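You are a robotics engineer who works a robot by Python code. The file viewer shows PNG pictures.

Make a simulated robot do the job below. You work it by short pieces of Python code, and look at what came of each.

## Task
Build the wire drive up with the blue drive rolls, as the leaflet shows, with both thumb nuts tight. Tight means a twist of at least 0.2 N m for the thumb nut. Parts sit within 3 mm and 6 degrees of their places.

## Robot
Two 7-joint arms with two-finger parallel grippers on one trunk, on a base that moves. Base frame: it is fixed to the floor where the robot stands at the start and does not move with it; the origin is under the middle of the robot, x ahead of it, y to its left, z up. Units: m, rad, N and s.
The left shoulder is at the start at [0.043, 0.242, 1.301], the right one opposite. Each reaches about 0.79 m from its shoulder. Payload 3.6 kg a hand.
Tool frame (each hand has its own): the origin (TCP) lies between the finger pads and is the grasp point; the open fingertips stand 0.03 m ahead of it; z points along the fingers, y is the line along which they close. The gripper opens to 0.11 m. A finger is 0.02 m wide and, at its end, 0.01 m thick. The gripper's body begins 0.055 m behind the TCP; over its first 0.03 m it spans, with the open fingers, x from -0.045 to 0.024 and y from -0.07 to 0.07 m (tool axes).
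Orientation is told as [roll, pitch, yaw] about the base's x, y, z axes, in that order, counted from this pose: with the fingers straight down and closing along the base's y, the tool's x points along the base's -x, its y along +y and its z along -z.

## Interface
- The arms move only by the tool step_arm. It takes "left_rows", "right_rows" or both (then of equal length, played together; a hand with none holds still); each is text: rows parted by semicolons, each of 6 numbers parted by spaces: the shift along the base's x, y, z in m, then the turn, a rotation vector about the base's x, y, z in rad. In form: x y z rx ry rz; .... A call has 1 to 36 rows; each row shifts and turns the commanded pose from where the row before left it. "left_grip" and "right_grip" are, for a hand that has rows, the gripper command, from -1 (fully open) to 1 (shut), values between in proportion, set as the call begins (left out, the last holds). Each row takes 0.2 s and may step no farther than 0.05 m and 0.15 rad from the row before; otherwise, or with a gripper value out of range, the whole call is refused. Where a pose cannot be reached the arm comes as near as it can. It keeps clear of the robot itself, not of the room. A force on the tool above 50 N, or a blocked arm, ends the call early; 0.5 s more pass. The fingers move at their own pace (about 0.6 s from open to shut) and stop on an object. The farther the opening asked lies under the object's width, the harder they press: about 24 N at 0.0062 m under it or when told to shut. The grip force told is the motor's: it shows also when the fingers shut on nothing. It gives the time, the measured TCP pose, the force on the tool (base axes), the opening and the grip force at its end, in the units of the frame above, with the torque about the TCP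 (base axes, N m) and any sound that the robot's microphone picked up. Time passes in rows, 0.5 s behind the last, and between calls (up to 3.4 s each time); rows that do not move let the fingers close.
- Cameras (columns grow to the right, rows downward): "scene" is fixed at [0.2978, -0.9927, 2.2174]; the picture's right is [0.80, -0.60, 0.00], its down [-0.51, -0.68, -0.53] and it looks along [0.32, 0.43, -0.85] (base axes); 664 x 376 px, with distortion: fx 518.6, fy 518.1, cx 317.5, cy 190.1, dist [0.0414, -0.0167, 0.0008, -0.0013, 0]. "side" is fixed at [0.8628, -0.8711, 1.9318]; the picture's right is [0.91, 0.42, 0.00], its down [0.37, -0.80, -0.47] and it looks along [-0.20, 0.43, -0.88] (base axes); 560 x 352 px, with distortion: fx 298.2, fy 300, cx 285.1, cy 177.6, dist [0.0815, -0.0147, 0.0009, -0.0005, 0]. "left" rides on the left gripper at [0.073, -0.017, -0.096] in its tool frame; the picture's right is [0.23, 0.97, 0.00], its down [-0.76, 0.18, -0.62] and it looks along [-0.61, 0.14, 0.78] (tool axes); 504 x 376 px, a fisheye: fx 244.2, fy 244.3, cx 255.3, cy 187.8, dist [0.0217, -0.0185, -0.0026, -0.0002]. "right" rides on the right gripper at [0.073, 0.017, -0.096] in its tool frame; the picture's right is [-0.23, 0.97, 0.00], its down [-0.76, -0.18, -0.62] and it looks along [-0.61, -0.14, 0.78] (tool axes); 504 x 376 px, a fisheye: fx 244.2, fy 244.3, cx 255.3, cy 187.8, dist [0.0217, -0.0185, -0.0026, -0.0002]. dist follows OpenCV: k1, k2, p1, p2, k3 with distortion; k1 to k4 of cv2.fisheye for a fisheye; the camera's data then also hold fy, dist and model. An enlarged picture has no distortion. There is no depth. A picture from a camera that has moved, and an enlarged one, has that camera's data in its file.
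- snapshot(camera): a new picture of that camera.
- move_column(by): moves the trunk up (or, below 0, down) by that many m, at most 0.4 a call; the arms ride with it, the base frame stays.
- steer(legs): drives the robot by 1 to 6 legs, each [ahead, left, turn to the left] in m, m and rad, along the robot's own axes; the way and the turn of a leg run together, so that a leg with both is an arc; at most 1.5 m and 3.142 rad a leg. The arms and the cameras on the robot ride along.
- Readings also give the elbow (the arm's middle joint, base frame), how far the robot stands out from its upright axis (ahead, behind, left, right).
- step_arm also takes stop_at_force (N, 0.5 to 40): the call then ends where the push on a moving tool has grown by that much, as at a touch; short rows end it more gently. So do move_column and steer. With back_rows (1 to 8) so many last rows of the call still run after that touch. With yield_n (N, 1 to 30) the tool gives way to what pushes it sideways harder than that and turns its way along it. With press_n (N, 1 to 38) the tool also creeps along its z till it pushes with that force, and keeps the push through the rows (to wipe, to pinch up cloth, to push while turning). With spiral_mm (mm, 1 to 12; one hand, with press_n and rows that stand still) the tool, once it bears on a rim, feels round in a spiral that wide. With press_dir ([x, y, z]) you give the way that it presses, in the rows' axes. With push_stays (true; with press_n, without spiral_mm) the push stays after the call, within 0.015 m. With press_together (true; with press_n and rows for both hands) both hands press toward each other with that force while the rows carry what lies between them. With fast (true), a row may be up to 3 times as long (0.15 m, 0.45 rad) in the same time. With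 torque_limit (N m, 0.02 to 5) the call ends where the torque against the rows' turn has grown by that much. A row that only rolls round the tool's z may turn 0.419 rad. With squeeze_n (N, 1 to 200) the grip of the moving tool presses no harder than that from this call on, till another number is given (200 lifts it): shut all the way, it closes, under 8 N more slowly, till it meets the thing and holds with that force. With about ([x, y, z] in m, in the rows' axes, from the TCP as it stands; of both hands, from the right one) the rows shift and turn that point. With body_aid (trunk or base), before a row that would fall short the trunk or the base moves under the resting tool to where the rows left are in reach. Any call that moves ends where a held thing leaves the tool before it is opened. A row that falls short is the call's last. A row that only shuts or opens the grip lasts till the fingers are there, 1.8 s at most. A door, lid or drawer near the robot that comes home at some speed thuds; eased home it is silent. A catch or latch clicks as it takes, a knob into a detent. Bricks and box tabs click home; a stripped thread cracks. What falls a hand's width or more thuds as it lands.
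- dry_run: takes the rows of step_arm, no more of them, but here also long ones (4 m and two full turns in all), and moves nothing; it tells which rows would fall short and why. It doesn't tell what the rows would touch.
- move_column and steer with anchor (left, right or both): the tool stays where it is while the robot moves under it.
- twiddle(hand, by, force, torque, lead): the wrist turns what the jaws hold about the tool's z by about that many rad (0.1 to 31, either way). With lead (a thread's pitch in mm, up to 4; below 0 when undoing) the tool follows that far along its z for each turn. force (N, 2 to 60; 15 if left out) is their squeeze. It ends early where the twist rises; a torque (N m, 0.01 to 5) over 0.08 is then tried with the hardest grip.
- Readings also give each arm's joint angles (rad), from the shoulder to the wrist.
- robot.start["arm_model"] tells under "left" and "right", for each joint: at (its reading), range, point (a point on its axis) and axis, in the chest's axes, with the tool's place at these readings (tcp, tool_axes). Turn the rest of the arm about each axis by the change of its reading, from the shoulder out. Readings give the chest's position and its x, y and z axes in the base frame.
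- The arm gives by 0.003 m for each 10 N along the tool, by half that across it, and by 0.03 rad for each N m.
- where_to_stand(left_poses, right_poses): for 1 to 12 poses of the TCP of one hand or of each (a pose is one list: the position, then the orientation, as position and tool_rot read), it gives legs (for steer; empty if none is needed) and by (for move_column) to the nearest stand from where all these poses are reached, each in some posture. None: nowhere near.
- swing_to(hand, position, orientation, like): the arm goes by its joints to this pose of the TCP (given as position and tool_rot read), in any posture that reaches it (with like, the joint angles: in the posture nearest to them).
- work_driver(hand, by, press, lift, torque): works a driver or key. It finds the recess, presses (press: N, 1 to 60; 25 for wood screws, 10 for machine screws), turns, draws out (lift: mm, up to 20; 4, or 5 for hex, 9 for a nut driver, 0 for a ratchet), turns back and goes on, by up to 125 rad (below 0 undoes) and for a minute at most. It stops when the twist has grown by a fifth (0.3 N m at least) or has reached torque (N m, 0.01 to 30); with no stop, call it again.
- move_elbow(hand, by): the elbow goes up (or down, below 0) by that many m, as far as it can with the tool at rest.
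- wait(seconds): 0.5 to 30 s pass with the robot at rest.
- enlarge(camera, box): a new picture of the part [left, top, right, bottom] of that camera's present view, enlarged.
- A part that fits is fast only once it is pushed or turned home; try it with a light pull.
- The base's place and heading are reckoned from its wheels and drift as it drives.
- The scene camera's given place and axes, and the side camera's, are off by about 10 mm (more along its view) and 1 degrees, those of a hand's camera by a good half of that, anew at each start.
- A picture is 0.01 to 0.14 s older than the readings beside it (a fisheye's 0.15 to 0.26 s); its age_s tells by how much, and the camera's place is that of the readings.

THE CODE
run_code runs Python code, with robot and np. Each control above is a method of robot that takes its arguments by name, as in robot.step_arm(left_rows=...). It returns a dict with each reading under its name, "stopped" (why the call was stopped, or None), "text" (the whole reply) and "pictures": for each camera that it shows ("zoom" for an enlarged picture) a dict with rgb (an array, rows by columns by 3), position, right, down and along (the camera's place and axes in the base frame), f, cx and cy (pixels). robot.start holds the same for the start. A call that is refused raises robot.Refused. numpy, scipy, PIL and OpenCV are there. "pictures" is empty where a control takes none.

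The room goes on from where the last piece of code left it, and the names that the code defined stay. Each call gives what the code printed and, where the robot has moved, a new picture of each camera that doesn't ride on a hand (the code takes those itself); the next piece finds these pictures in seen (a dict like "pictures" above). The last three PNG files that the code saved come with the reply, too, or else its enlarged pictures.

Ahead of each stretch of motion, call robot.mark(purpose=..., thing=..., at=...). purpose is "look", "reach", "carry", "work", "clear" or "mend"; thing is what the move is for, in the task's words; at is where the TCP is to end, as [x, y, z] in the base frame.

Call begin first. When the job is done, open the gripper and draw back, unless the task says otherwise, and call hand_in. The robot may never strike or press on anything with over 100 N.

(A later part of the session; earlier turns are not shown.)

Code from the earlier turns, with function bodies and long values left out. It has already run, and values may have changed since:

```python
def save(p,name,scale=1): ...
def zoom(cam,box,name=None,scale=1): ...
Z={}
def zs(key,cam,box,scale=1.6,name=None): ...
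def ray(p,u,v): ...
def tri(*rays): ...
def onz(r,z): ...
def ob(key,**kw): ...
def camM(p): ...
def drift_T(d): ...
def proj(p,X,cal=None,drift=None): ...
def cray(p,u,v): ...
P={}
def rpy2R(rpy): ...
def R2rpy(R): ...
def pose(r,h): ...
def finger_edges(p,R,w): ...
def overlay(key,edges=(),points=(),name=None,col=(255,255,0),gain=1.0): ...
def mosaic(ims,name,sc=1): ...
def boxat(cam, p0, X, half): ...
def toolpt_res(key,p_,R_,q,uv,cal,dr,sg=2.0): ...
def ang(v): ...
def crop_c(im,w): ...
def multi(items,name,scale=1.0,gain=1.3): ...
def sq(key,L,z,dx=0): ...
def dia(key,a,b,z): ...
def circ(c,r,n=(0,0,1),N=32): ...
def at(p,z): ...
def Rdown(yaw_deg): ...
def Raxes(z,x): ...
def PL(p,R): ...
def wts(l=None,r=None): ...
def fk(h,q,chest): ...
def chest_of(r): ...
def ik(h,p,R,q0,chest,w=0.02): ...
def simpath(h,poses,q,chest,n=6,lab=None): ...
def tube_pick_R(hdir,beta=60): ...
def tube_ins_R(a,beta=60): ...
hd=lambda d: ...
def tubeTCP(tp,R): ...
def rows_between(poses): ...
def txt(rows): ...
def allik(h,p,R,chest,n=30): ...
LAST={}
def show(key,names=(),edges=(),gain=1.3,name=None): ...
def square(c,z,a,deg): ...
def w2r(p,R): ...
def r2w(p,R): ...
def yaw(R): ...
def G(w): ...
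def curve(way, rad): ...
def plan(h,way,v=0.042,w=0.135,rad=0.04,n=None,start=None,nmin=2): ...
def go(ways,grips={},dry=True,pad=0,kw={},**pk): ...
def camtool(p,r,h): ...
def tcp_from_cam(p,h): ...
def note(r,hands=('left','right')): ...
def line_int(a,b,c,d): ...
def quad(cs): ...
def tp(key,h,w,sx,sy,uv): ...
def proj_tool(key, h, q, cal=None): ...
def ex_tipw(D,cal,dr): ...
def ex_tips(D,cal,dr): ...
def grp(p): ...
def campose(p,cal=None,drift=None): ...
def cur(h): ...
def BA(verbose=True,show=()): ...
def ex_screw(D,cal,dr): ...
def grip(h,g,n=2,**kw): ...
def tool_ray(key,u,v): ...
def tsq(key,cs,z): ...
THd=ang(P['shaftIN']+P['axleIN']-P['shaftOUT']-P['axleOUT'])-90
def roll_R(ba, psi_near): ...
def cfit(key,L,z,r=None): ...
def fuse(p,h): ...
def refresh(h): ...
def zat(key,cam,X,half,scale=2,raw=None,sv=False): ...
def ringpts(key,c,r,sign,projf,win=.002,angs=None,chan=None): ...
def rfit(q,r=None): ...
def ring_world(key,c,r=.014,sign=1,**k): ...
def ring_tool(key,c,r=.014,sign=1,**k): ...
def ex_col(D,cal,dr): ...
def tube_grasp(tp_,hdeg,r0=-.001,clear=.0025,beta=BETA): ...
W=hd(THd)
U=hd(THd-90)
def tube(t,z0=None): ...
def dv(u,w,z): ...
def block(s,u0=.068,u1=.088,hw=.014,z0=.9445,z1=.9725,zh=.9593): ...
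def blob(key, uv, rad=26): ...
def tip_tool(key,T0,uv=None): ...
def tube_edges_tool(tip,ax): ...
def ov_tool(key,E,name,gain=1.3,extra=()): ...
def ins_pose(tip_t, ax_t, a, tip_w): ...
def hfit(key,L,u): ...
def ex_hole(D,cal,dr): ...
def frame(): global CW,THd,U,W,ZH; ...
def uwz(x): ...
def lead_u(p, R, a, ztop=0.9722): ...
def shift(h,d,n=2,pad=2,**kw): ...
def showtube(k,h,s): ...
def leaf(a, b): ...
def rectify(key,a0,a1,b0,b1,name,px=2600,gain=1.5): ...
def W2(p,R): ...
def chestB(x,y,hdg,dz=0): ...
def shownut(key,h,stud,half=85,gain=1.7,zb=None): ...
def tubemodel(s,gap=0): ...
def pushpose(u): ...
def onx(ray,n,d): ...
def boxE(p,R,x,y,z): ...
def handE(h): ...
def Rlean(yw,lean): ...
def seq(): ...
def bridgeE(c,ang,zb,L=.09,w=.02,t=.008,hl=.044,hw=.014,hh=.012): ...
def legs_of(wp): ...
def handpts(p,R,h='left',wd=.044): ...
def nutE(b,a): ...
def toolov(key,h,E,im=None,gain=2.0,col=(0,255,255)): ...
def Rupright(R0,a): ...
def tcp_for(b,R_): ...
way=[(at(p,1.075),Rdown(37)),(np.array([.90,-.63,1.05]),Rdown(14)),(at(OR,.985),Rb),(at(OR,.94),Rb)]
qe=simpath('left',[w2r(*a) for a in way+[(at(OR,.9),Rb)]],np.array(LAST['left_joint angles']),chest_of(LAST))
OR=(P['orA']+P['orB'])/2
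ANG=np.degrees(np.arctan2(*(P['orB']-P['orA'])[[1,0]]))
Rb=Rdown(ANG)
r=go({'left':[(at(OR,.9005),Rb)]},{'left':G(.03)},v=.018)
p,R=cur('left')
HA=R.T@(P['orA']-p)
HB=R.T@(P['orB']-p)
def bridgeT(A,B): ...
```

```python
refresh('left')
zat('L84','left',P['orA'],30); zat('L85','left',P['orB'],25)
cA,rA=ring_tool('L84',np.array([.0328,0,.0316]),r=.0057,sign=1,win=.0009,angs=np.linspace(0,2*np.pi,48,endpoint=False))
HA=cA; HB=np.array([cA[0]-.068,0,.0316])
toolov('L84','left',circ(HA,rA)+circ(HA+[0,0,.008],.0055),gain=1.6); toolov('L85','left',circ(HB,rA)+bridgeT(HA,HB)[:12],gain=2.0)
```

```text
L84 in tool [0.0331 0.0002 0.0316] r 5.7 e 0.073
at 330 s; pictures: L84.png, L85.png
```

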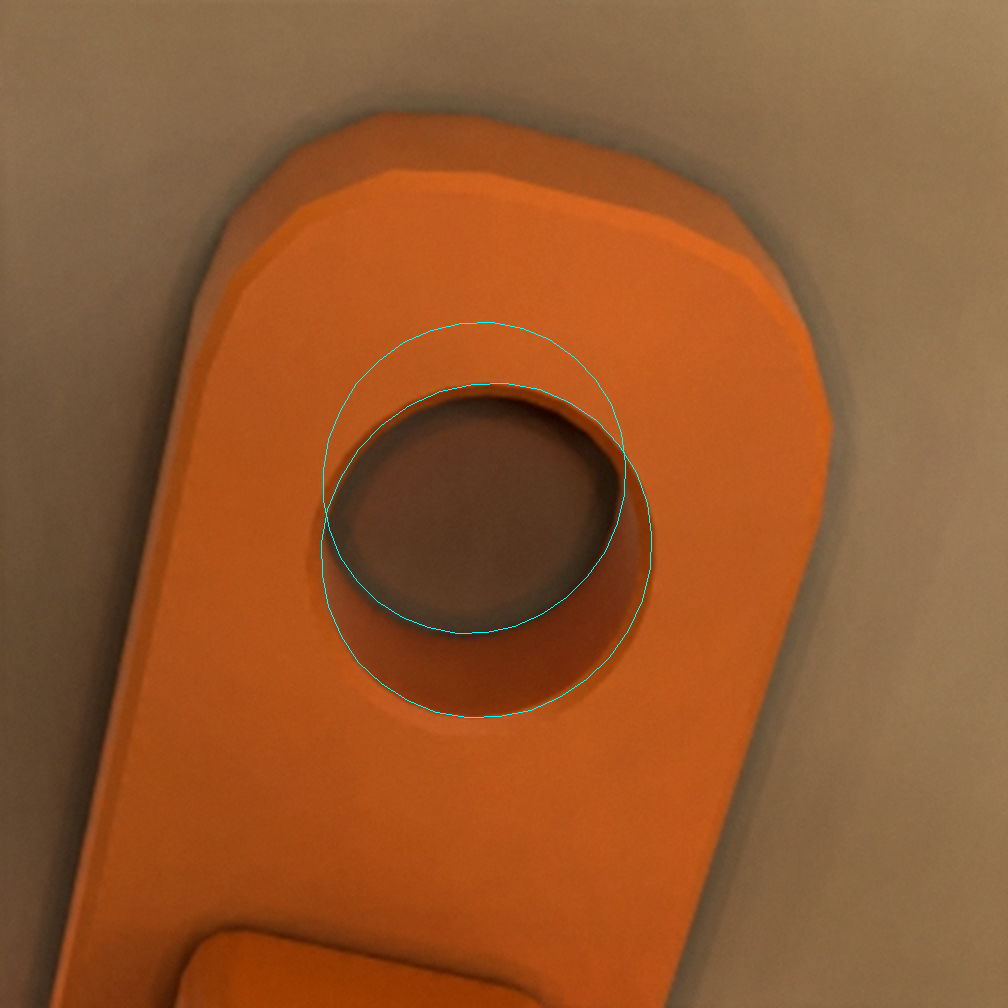

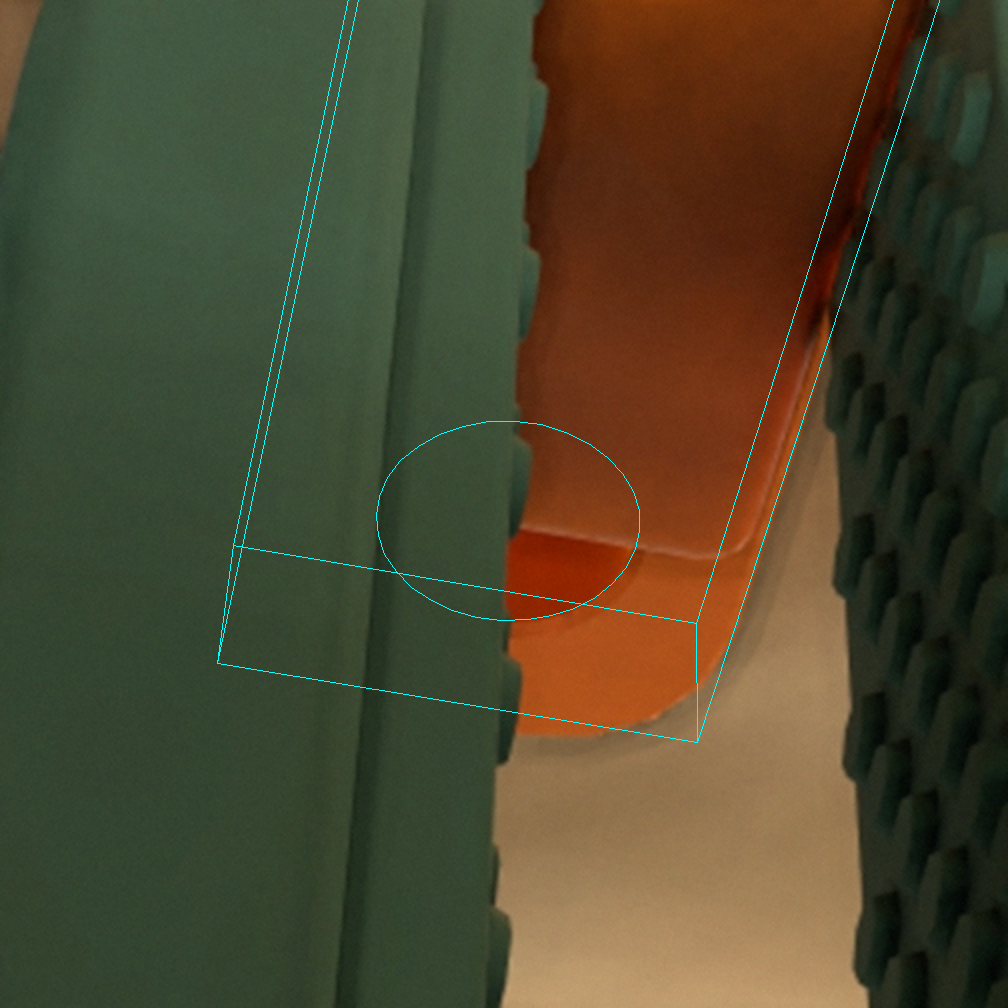

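```python
HA=np.array([.0329,.0001,.0316]); HB=np.array([-.0351,0,.0316]); HC=(HA+HB)/2+[0,0,.008]
frame(); AX=(P['axleIN']+P['axleOUT'])/2; Ra=Rdown(THd+90)
p,R=cur('left'); hov=at(AX,AX[2]+.008)-Ra@HC
way=[(at(p,.975),R),(np.array([.89,-.62,1.055]),Rdown(35)),(at(hov,1.062),Rdown(THd+88)),(hov,Ra)]
pts_,mix=curve([cur('left')]+way,.06)
Hs=np.concatenate([handpts(*a,wd=.02) for a in pts_])
near=Hs[(Hs@W>P['lfFR']@W+(Hs[:,2]-.87)*.6-.025)&(Hs[:,2]<1.15)]
print('clear of stand edge',((near-P['lfFR'])@U).min())
robot.mark(purpose='carry',thing='orange bridge',at=w2r(at(AX,.966)-Ra@HC,np.eye(3))[0].tolist())
r=go({'left':way},v=.034,rad=.06,pad=1)
```

```text
clear of stand edge 0.027799569112223994
t 335.0 stopped: None
  left [0.734, -0.3175, 1.0257] [0.002, -0.005, 1.689] [-0.7, -0.1, -0.1] [0.0, 0.01, -0.01] 0.013 24.7 [1.093, 1.597, -1.375, 1.059, 2.196, -1.515, 1.246]
  + left joints allow a turn about the tool's z of [4.189, -1.745]
   left rows 20 err mm [-0.9  0.9  0.8] deg [ 0.21  0.13 -0.16]
at 335 s; pictures: scene, side
```

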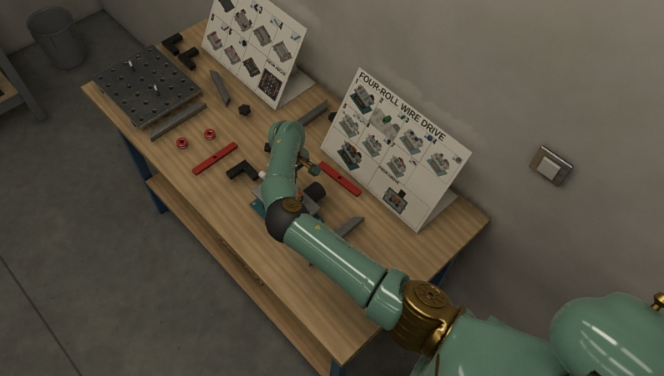

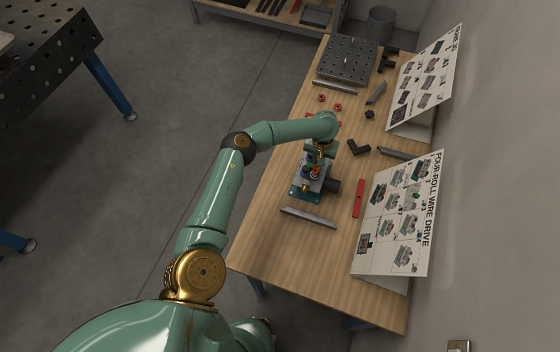

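```python
refresh('left')
def bE(): return circ(HA,.006)+circ(HA+[0,0,.008],.0055)+circ(HB,.006)
zat('L86','left',at(AX,.975),125); im=show('L86',['axleIN','axleOUT','c_IN_B','c_OUT_B','c_IN_F','c_OUT_F','boltOUTB','boltINF','boltOUTF'],sum([circ(at(P[n],.966),.0137) for n in('axleIN','axleOUT')],[])+sum([circ(at(P[n],.9936),.012) for n in('shaftIN','shaftOUT')],[]),gain=1.4); toolov('L86','left',bE(),im)
zat('L87','left',P['axleOUT'],36); im=show('L87',['axleOUT'],circ(P['axleOUT'],.003)+circ(at(P['axleOUT'],.966),.0137),gain=1.5); toolov('L87','left',bE(),im)
zat('S86','side',at(AX,.985),16); p,R=cur('left'); show('S86',['axleIN','axleOUT'],circ(p+R@HA,.006)+circ(p+R@HB,.006),gain=1.4)
```

```text
L86 {'axleIN': (480, 714), 'axleOUT': (550, 429), 'c_IN_B': (340, 765), 'c_OUT_B': (418, -8), 'c_IN_F': (662, 815), 'c_OUT_F': (989, 167), 'boltOUTB': (451, 47), 'boltINF': (630, 688), 'boltOUTF': (838, 167)}
L87 {'axleOUT': (498, 551)}
S86 {'axleIN': (629, 221), 'axleOUT': (517, 546)}
at 335 s; pictures: L86.png, L87.png, S86.png
```

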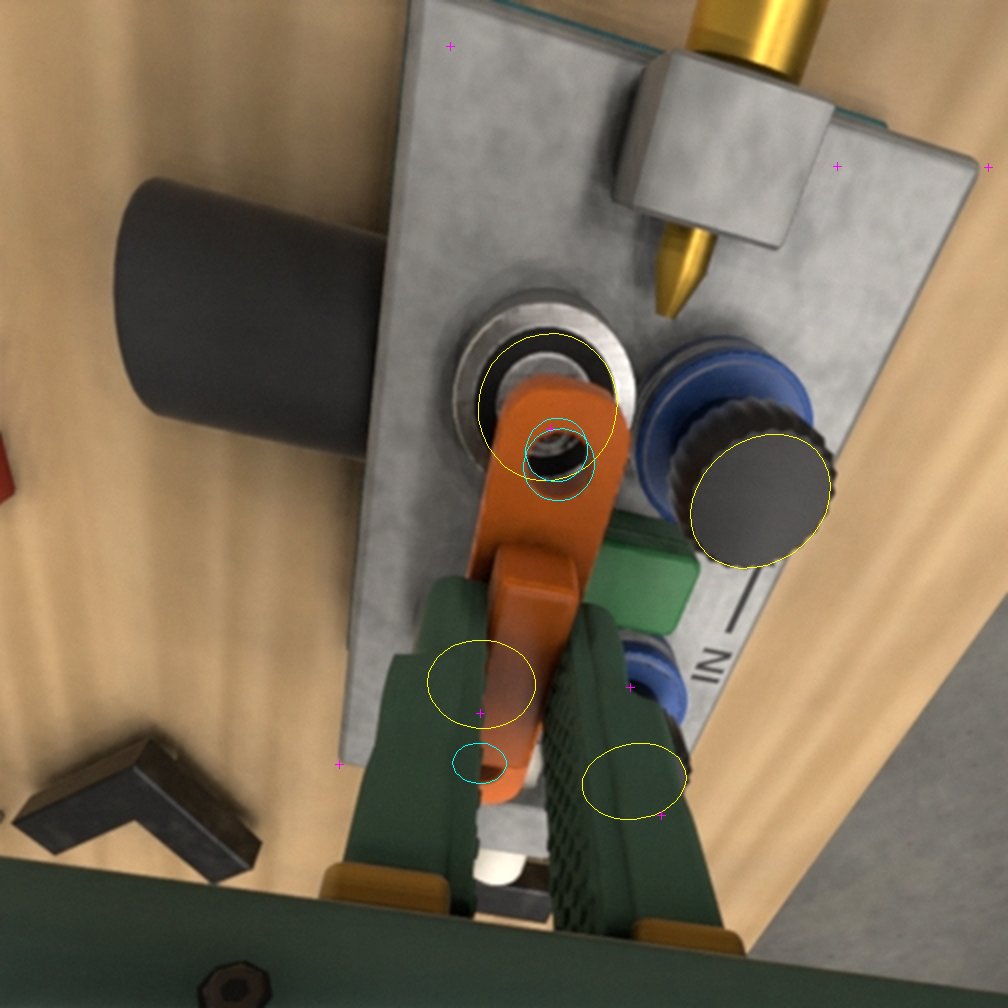

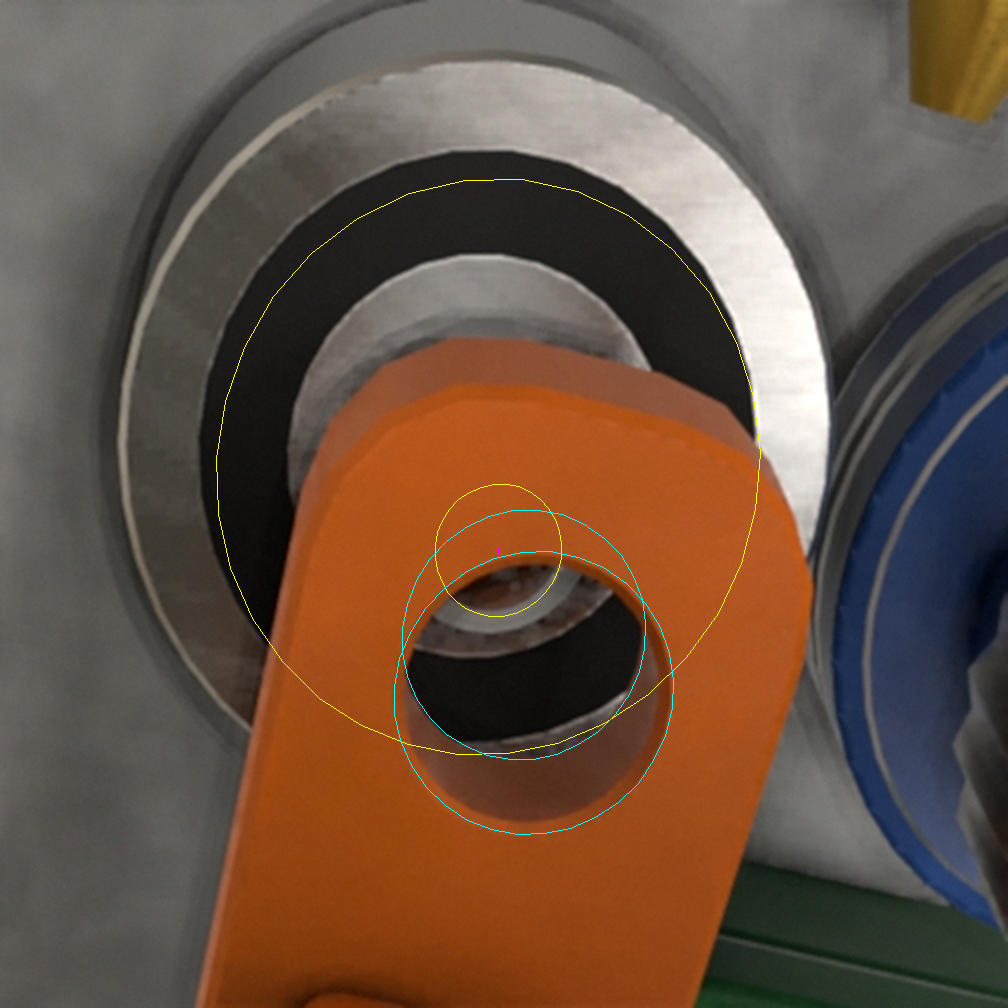

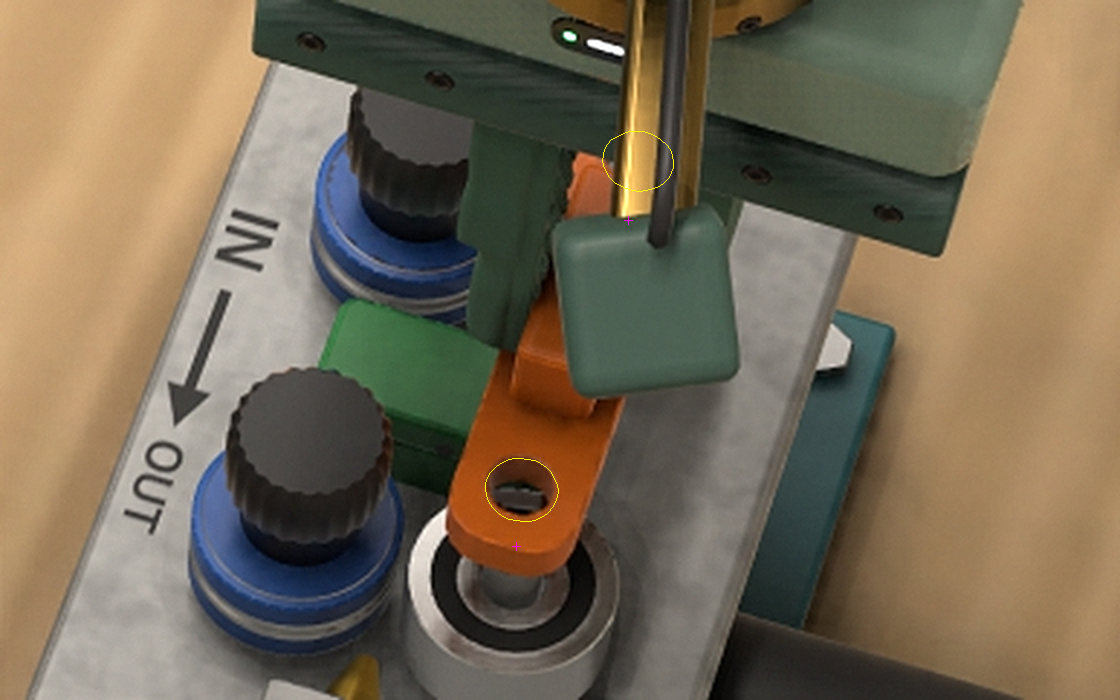

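```python
p,R=cur('left'); print('by reading',uwz(p+R@HA)-uwz(P['axleOUT']),uwz(p+R@HB)-uwz(P['axleIN']))
ob('L87',axleOUT=(494,544)); ob('L86',c_OUT_F=(981,162),c_IN_B=(339,764),ntOUT=(761,499)); ob('C80',ntOUT=(756,469)); ob('S86',ntOUT=(309,430))
BA(2,show=['ntOUT','axleOUT']); frame()
p,R=cur('left'); print('fitted',uwz(p+R@HA)-uwz(P['axleOUT']),uwz(p+R@HB)-uwz(P['axleIN']),yaw(R)-THd-90,R[:,2])
im=show('L87',['axleOUT'],circ(P['axleOUT'],.003)+circ(at(P['axleOUT'],.9755),.005)+circ(at(P['axleOUT'],.966),.014),gain=1.9); toolov('L87','left',bE(),im)
show('S86',['axleIN','axleOUT'],circ(p+R@HA,.006)+circ(p+R@HB,.006),gain=1.4)
print('side ray at plate-top height',uwz(onz(cray(Z['S86'],521,490.5),(p+R@HA)[2]))-uwz(P['axleOUT']))
```

```text
by reading [-0.001  -0.001   0.0168] [-0.0012 -0.0006  0.0169]
cost 141.8 797 drift [array([-0.0038,  0.0019, -0.0032]), array([-0.0021,  0.0068, -0.0106])]
axleOUT [ 0.7359 -0.3447  0.9774] [0.6 0.8 0.4]
ntOUT [ 0.6987 -0.3492  0.9946] [0.6 0.8 0.7]
fitted [-0.0014 -0.0014  0.0173] [-0.0017 -0.001   0.0174] -0.15539215637683412 [-0.0023  0.0037 -1.    ]
L87 {'axleOUT': (492, 538)}
S86 {'axleIN': (629, 220), 'axleOUT': (516, 546)}
side ray at plate-top height [-0.0005 -0.001   0.0173]
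at 335 s; pictures: L87.png, S86.png
```

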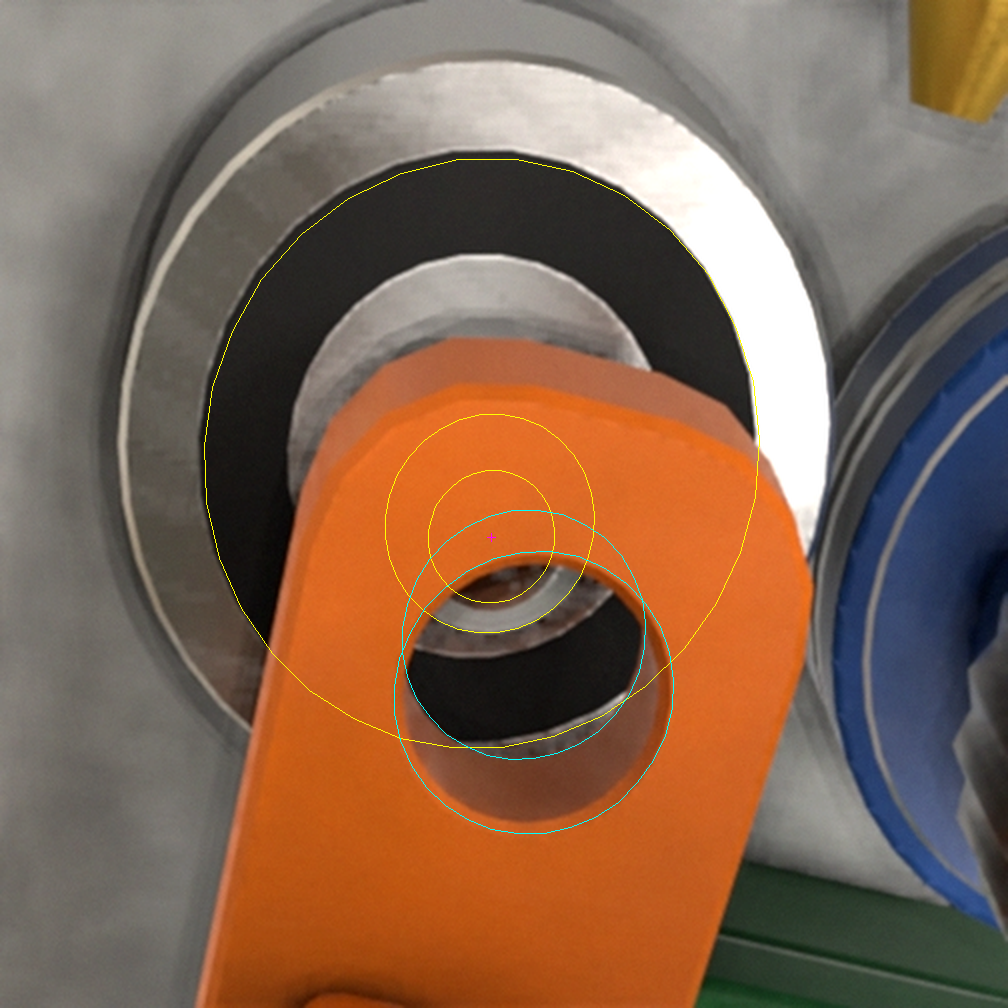

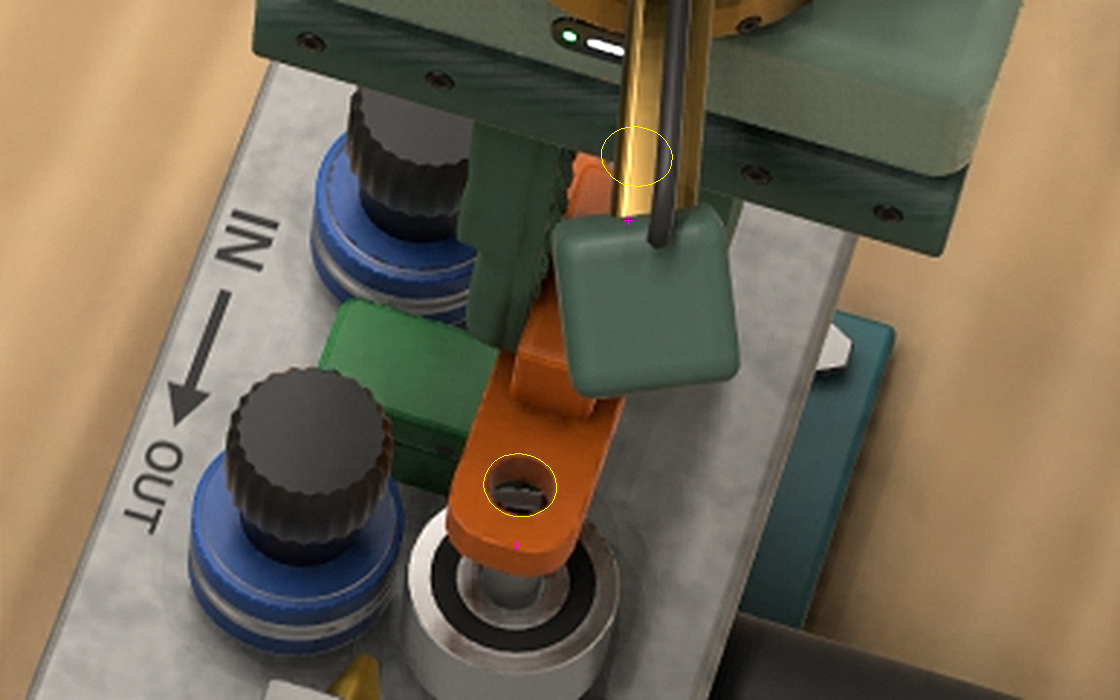

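```python
Rw=w2r(np.zeros(3),np.eye(3))[1]; d=.0012*U+.00115*W
rv=np.array([0,0,np.radians(.15)])
rows=[np.r_[Rw@(d/2+[0,0,-.002]),rv/2]]*2+[np.r_[0,0,-s,0,0,0] for s in [.002]*2+[.0015]*4+[.002]*2+[.001]*6]
r=robot.step_arm(left_rows=txt(rows),stop_at_force=6); note(r,hands=['left']); p,R=cur('left'); print(uwz(p+R@HC),'axles',uwz(AX))
```

```text
t 338.3 stopped: stopped in row 14 (left hand): the force on the tool changed by as much as was asked; the commanded pose now lies on the row's line, as far along as the tool got
  left [0.7351, -0.3198, 1.0081] [0.002, -0.003, 1.686] [-0.1, -0.2, 1.0] [-0.05, -0.07, -0.04] 0.013 24.2 [1.058, 1.574, -1.4, 1.04, 2.199, -1.45, 1.215]
  + left joints allow a turn about the tool's z of [4.189, -1.745]
  + heard snap
  + stopped in row 14 (left hand) the force on the tool changed by as much as was asked; the commanded pose now lies on the row's line, as far along as the tool got
[0.0005 0.0185 0.9684] axles [-0.      0.0186  0.9775]
at 338 s; pictures: scene, side
```

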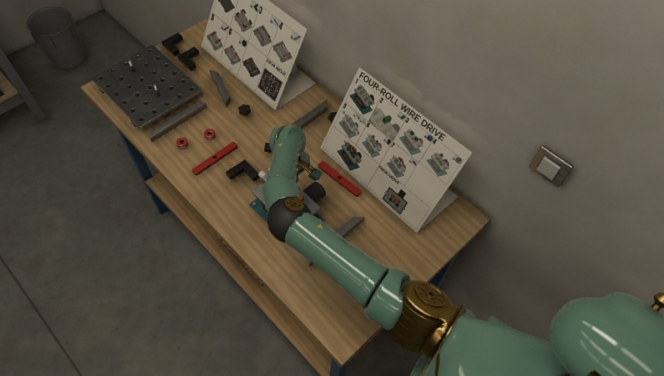

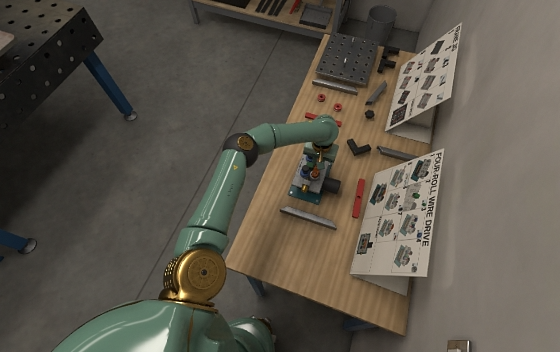

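```python
refresh('left')
zat('L88','left',at(AX,.975),100); im=show('L88',['axleIN','axleOUT'],[],gain=1.4); toolov('L88','left',bE(),im)
zat('S88','side',at(AX,.975),16); show('S88',['axleIN','axleOUT'],bridgeE(AX,THd+90,.966,w=.022,hl=.04,hw=.013,hh=.016),gain=1.4)
```

```text
L88 {'axleIN': (460, 736), 'axleOUT': (572, 308)}
S88 {'axleIN': (629, 198), 'axleOUT': (516, 523)}
at 338 s; pictures: L88.png, S88.png
```

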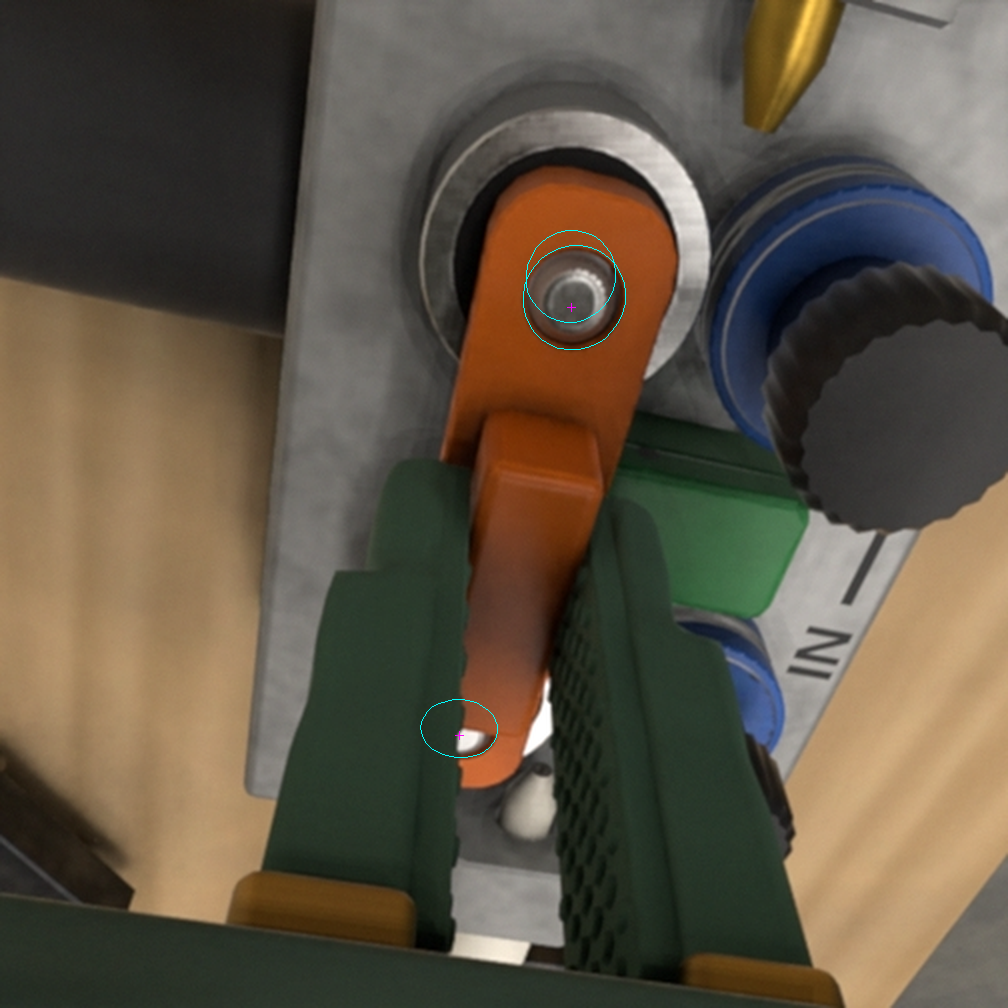

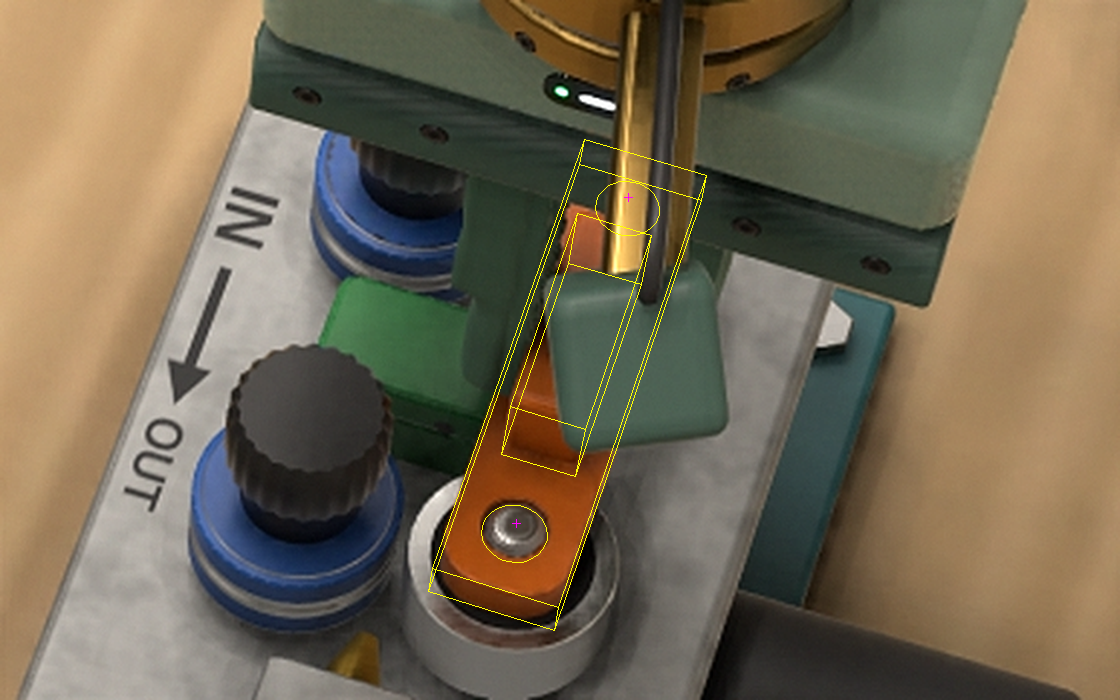

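```python
robot.mark(purpose='work',thing='orange bridge',at=w2r(at(AX,.966)-Ra@HC,np.eye(3))[0].tolist())
r=robot.step_arm(left_rows=txt([np.r_[0,0,-.001,0,0,0]]*8),stop_at_force=15); note(r,hands=['left']); p,R=cur('left'); print(uwz(p+R@HC))
```

```text
t 340.5 stopped: stopped in row 8 (left hand): the force on the tool changed by as much as was asked; the commanded pose now lies on the row's line, as far along as the tool got
  left [0.7351, -0.3199, 1.0081] [0.002, -0.004, 1.687] [-1.1, 0.3, 3.0] [-0.05, -0.02, 0.0] 0.013 24.1 [1.054, 1.574, -1.396, 1.04, 2.199, -1.449, 1.213]
  + left joints allow a turn about the tool's z of [4.189, -1.745]
  + stopped in row 8 (left hand) the force on the tool changed by as much as was asked; the commanded pose now lies on the row's line, as far along as the tool got
[0.0005 0.0185 0.9684]
at 340 s; pictures: scene, side
```

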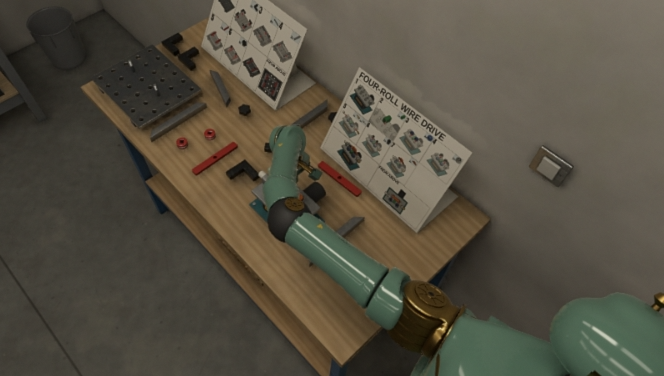

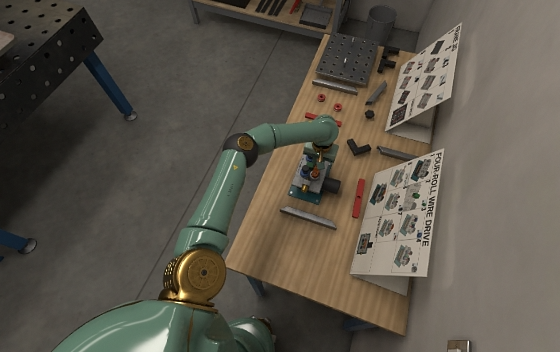

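```python
refresh('left')
zat('L89','left',P['axleOUT'],45); im=show('L89',['axleOUT'],[],gain=1.4); toolov('L89','left',bE(),im)
zat('S89','side',at(P['axleOUT'],.972),8); show('S89',['axleOUT'],bridgeE(AX,THd+90,.966,w=.022,hl=.04,hw=.013,hh=.016),gain=1.4)
```

```text
L89 {'axleOUT': (500, 551)}
S89 {'axleOUT': (592, 348)}
at 340 s; pictures: L89.png, S89.png
```

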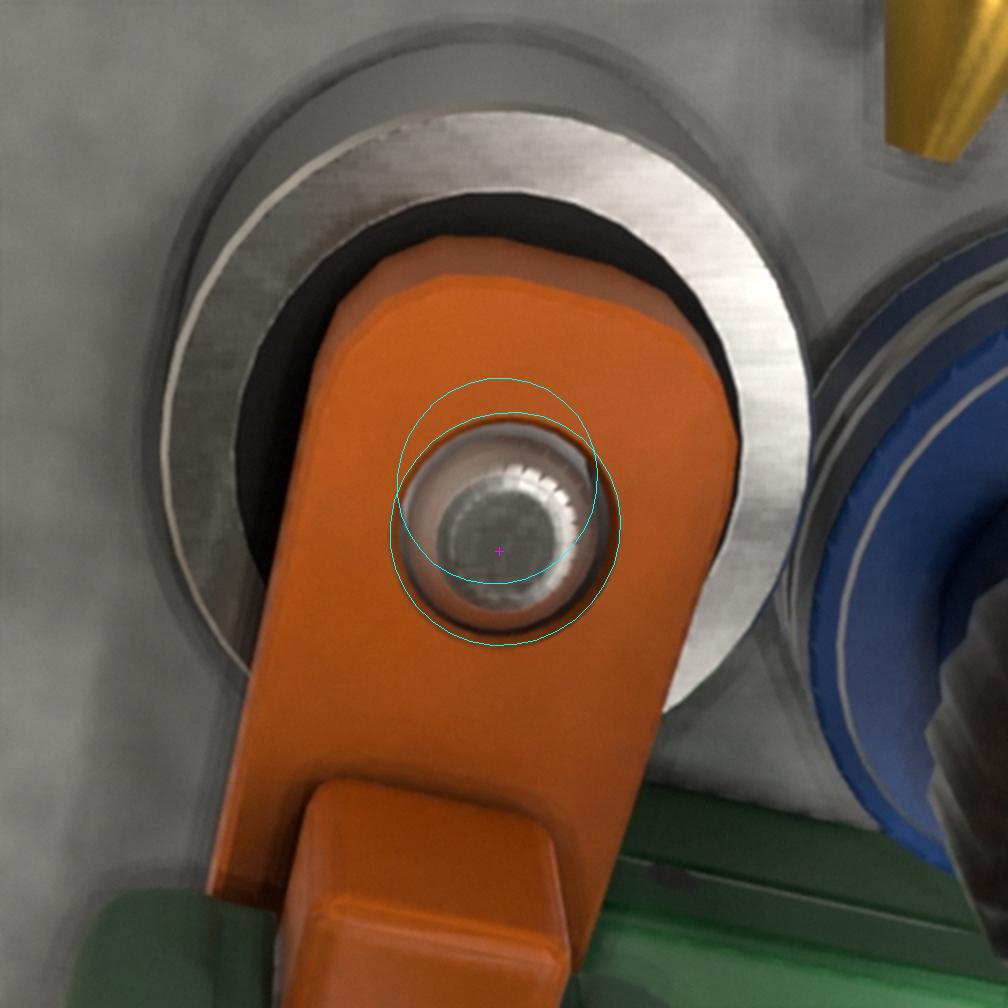

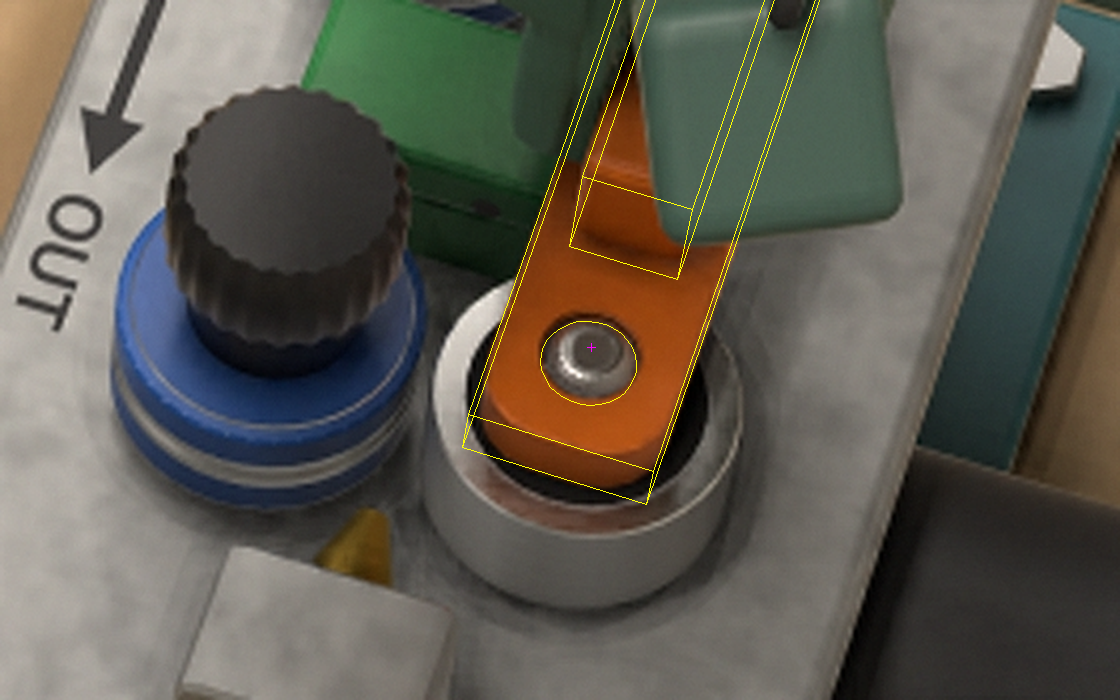

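```python
r=robot.step_arm(left_rows=txt([np.r_[0,0,.0007,0,0,0]]*7),stop_at_force=6); note(r,hands=['left']); p,R=cur('left'); print(uwz(p+R@HC))
zat('S90','side',at(P['axleOUT'],.972),8); show('S90',['axleOUT'],bridgeE(AX,THd+90,.966,w=.022,hl=.04,hw=.013,hh=.016),gain=1.4)
```

```text
t 342.3 stopped: stopped in row 7 (left hand): the force on the tool changed by as much as was asked; the commanded pose now lies on the row's line, as far along as the tool got
  left [0.7351, -0.3198, 1.0081] [0.002, -0.004, 1.687] [-1.0, -0.9, -1.8] [0.0, -0.03, 0.02] 0.013 24.0 [1.054, 1.576, -1.393, 1.044, 2.199, -1.45, 1.216]
  + left joints allow a turn about the tool's z of [4.189, -1.745]
  + stopped in row 7 (left hand) the force on the tool changed by as much as was asked; the commanded pose now lies on the row's line, as far along as the tool got
[0.0005 0.0186 0.9684]
S90 {'axleOUT': (592, 348)}
at 342 s; pictures: scene, side, S90.png
```

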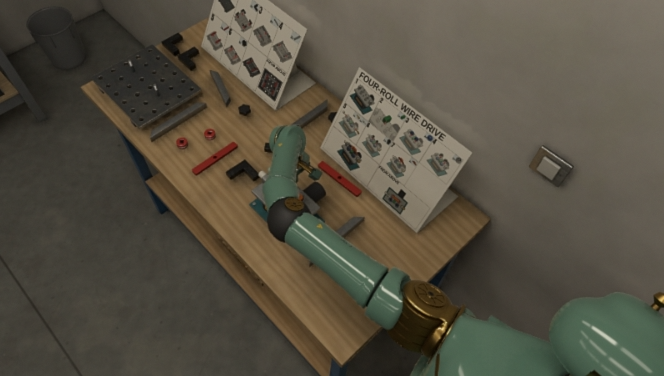

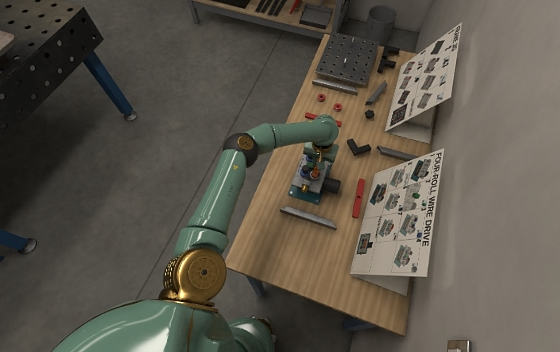

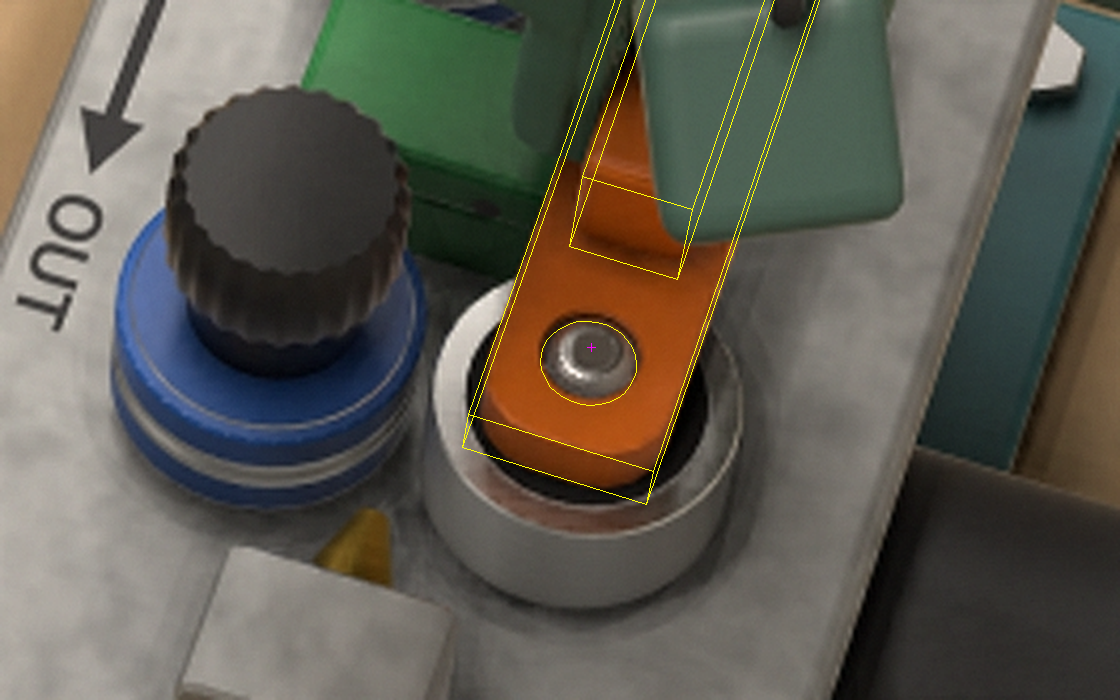

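```python
END=np.array([0.90,-0.69,1.09])
robot.mark(purpose='clear',thing='orange bridge',at=w2r(END,np.eye(3))[0].tolist())
grip('left',G(.03),n=1)
p,R=cur('left')
r=go({'left':[(at(p,1.085),R),(END,Rdown(70))]},v=.04,rad=.05)
print(LAST['left_elbow'])
```

```text
t 342.9 stopped: None
  left [0.7368, -0.3197, 1.009] [0.002, -0.004, 1.687] [0.1, -0.7, 0.2] [0.0, 0.03, -0.03] 0.0299 0.0 [1.054, 1.574, -1.391, 1.045, 2.197, -1.454, 1.22]
  + left_mean force [-0.69, -0.2, -0.79]
  + right_mean force [0.08, 0.34, -0.17]
  + left joints allow a turn about the tool's z of [4.189, -1.745]
t 346.1 stopped: None
  left [0.9052, -0.6954, 1.0897] [-0.002, -0.001, 1.237] [-0.4, -0.2, 0.2] [-0.04, -0.02, 0.01] 0.0299 0.0 [1.204, 1.326, -1.178, 2.327, 2.128, -1.981, 2.546]
  + left joints allow a turn about the tool's z of [6.109, -0.524]
   left rows 14 err mm [-1.5 -0.5 -0.4] deg [ 0.11 -0.2   0.35]
[0.658, -0.5427, 1.2671]
at 346 s; pictures: scene, side
```

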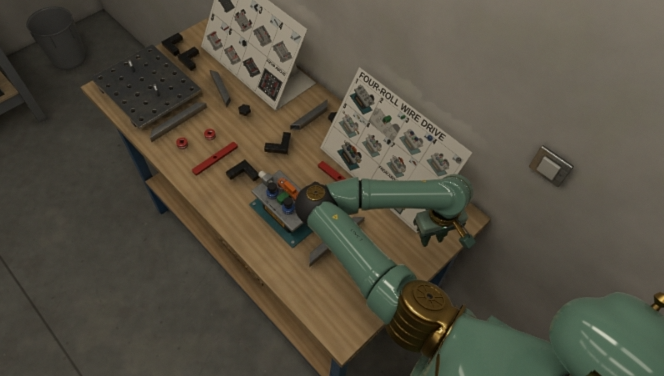

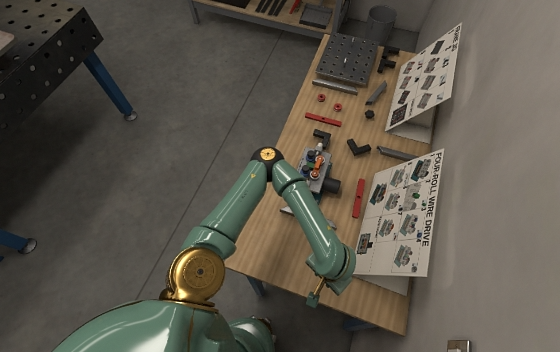

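```python
refresh('left')
zat('C91','scene',dv(0,0,.965),36); show('C91',[],[],gain=1.7)
zat('S91','side',dv(0,0,.965),36); show('S91',[],[],gain=1.3)
zs('C92','scene',[315,60,480,235],1.6)
```

```text
C91 {}
S91 {}
at 346 s; pictures: C91.png, S91.png, C92.png
```

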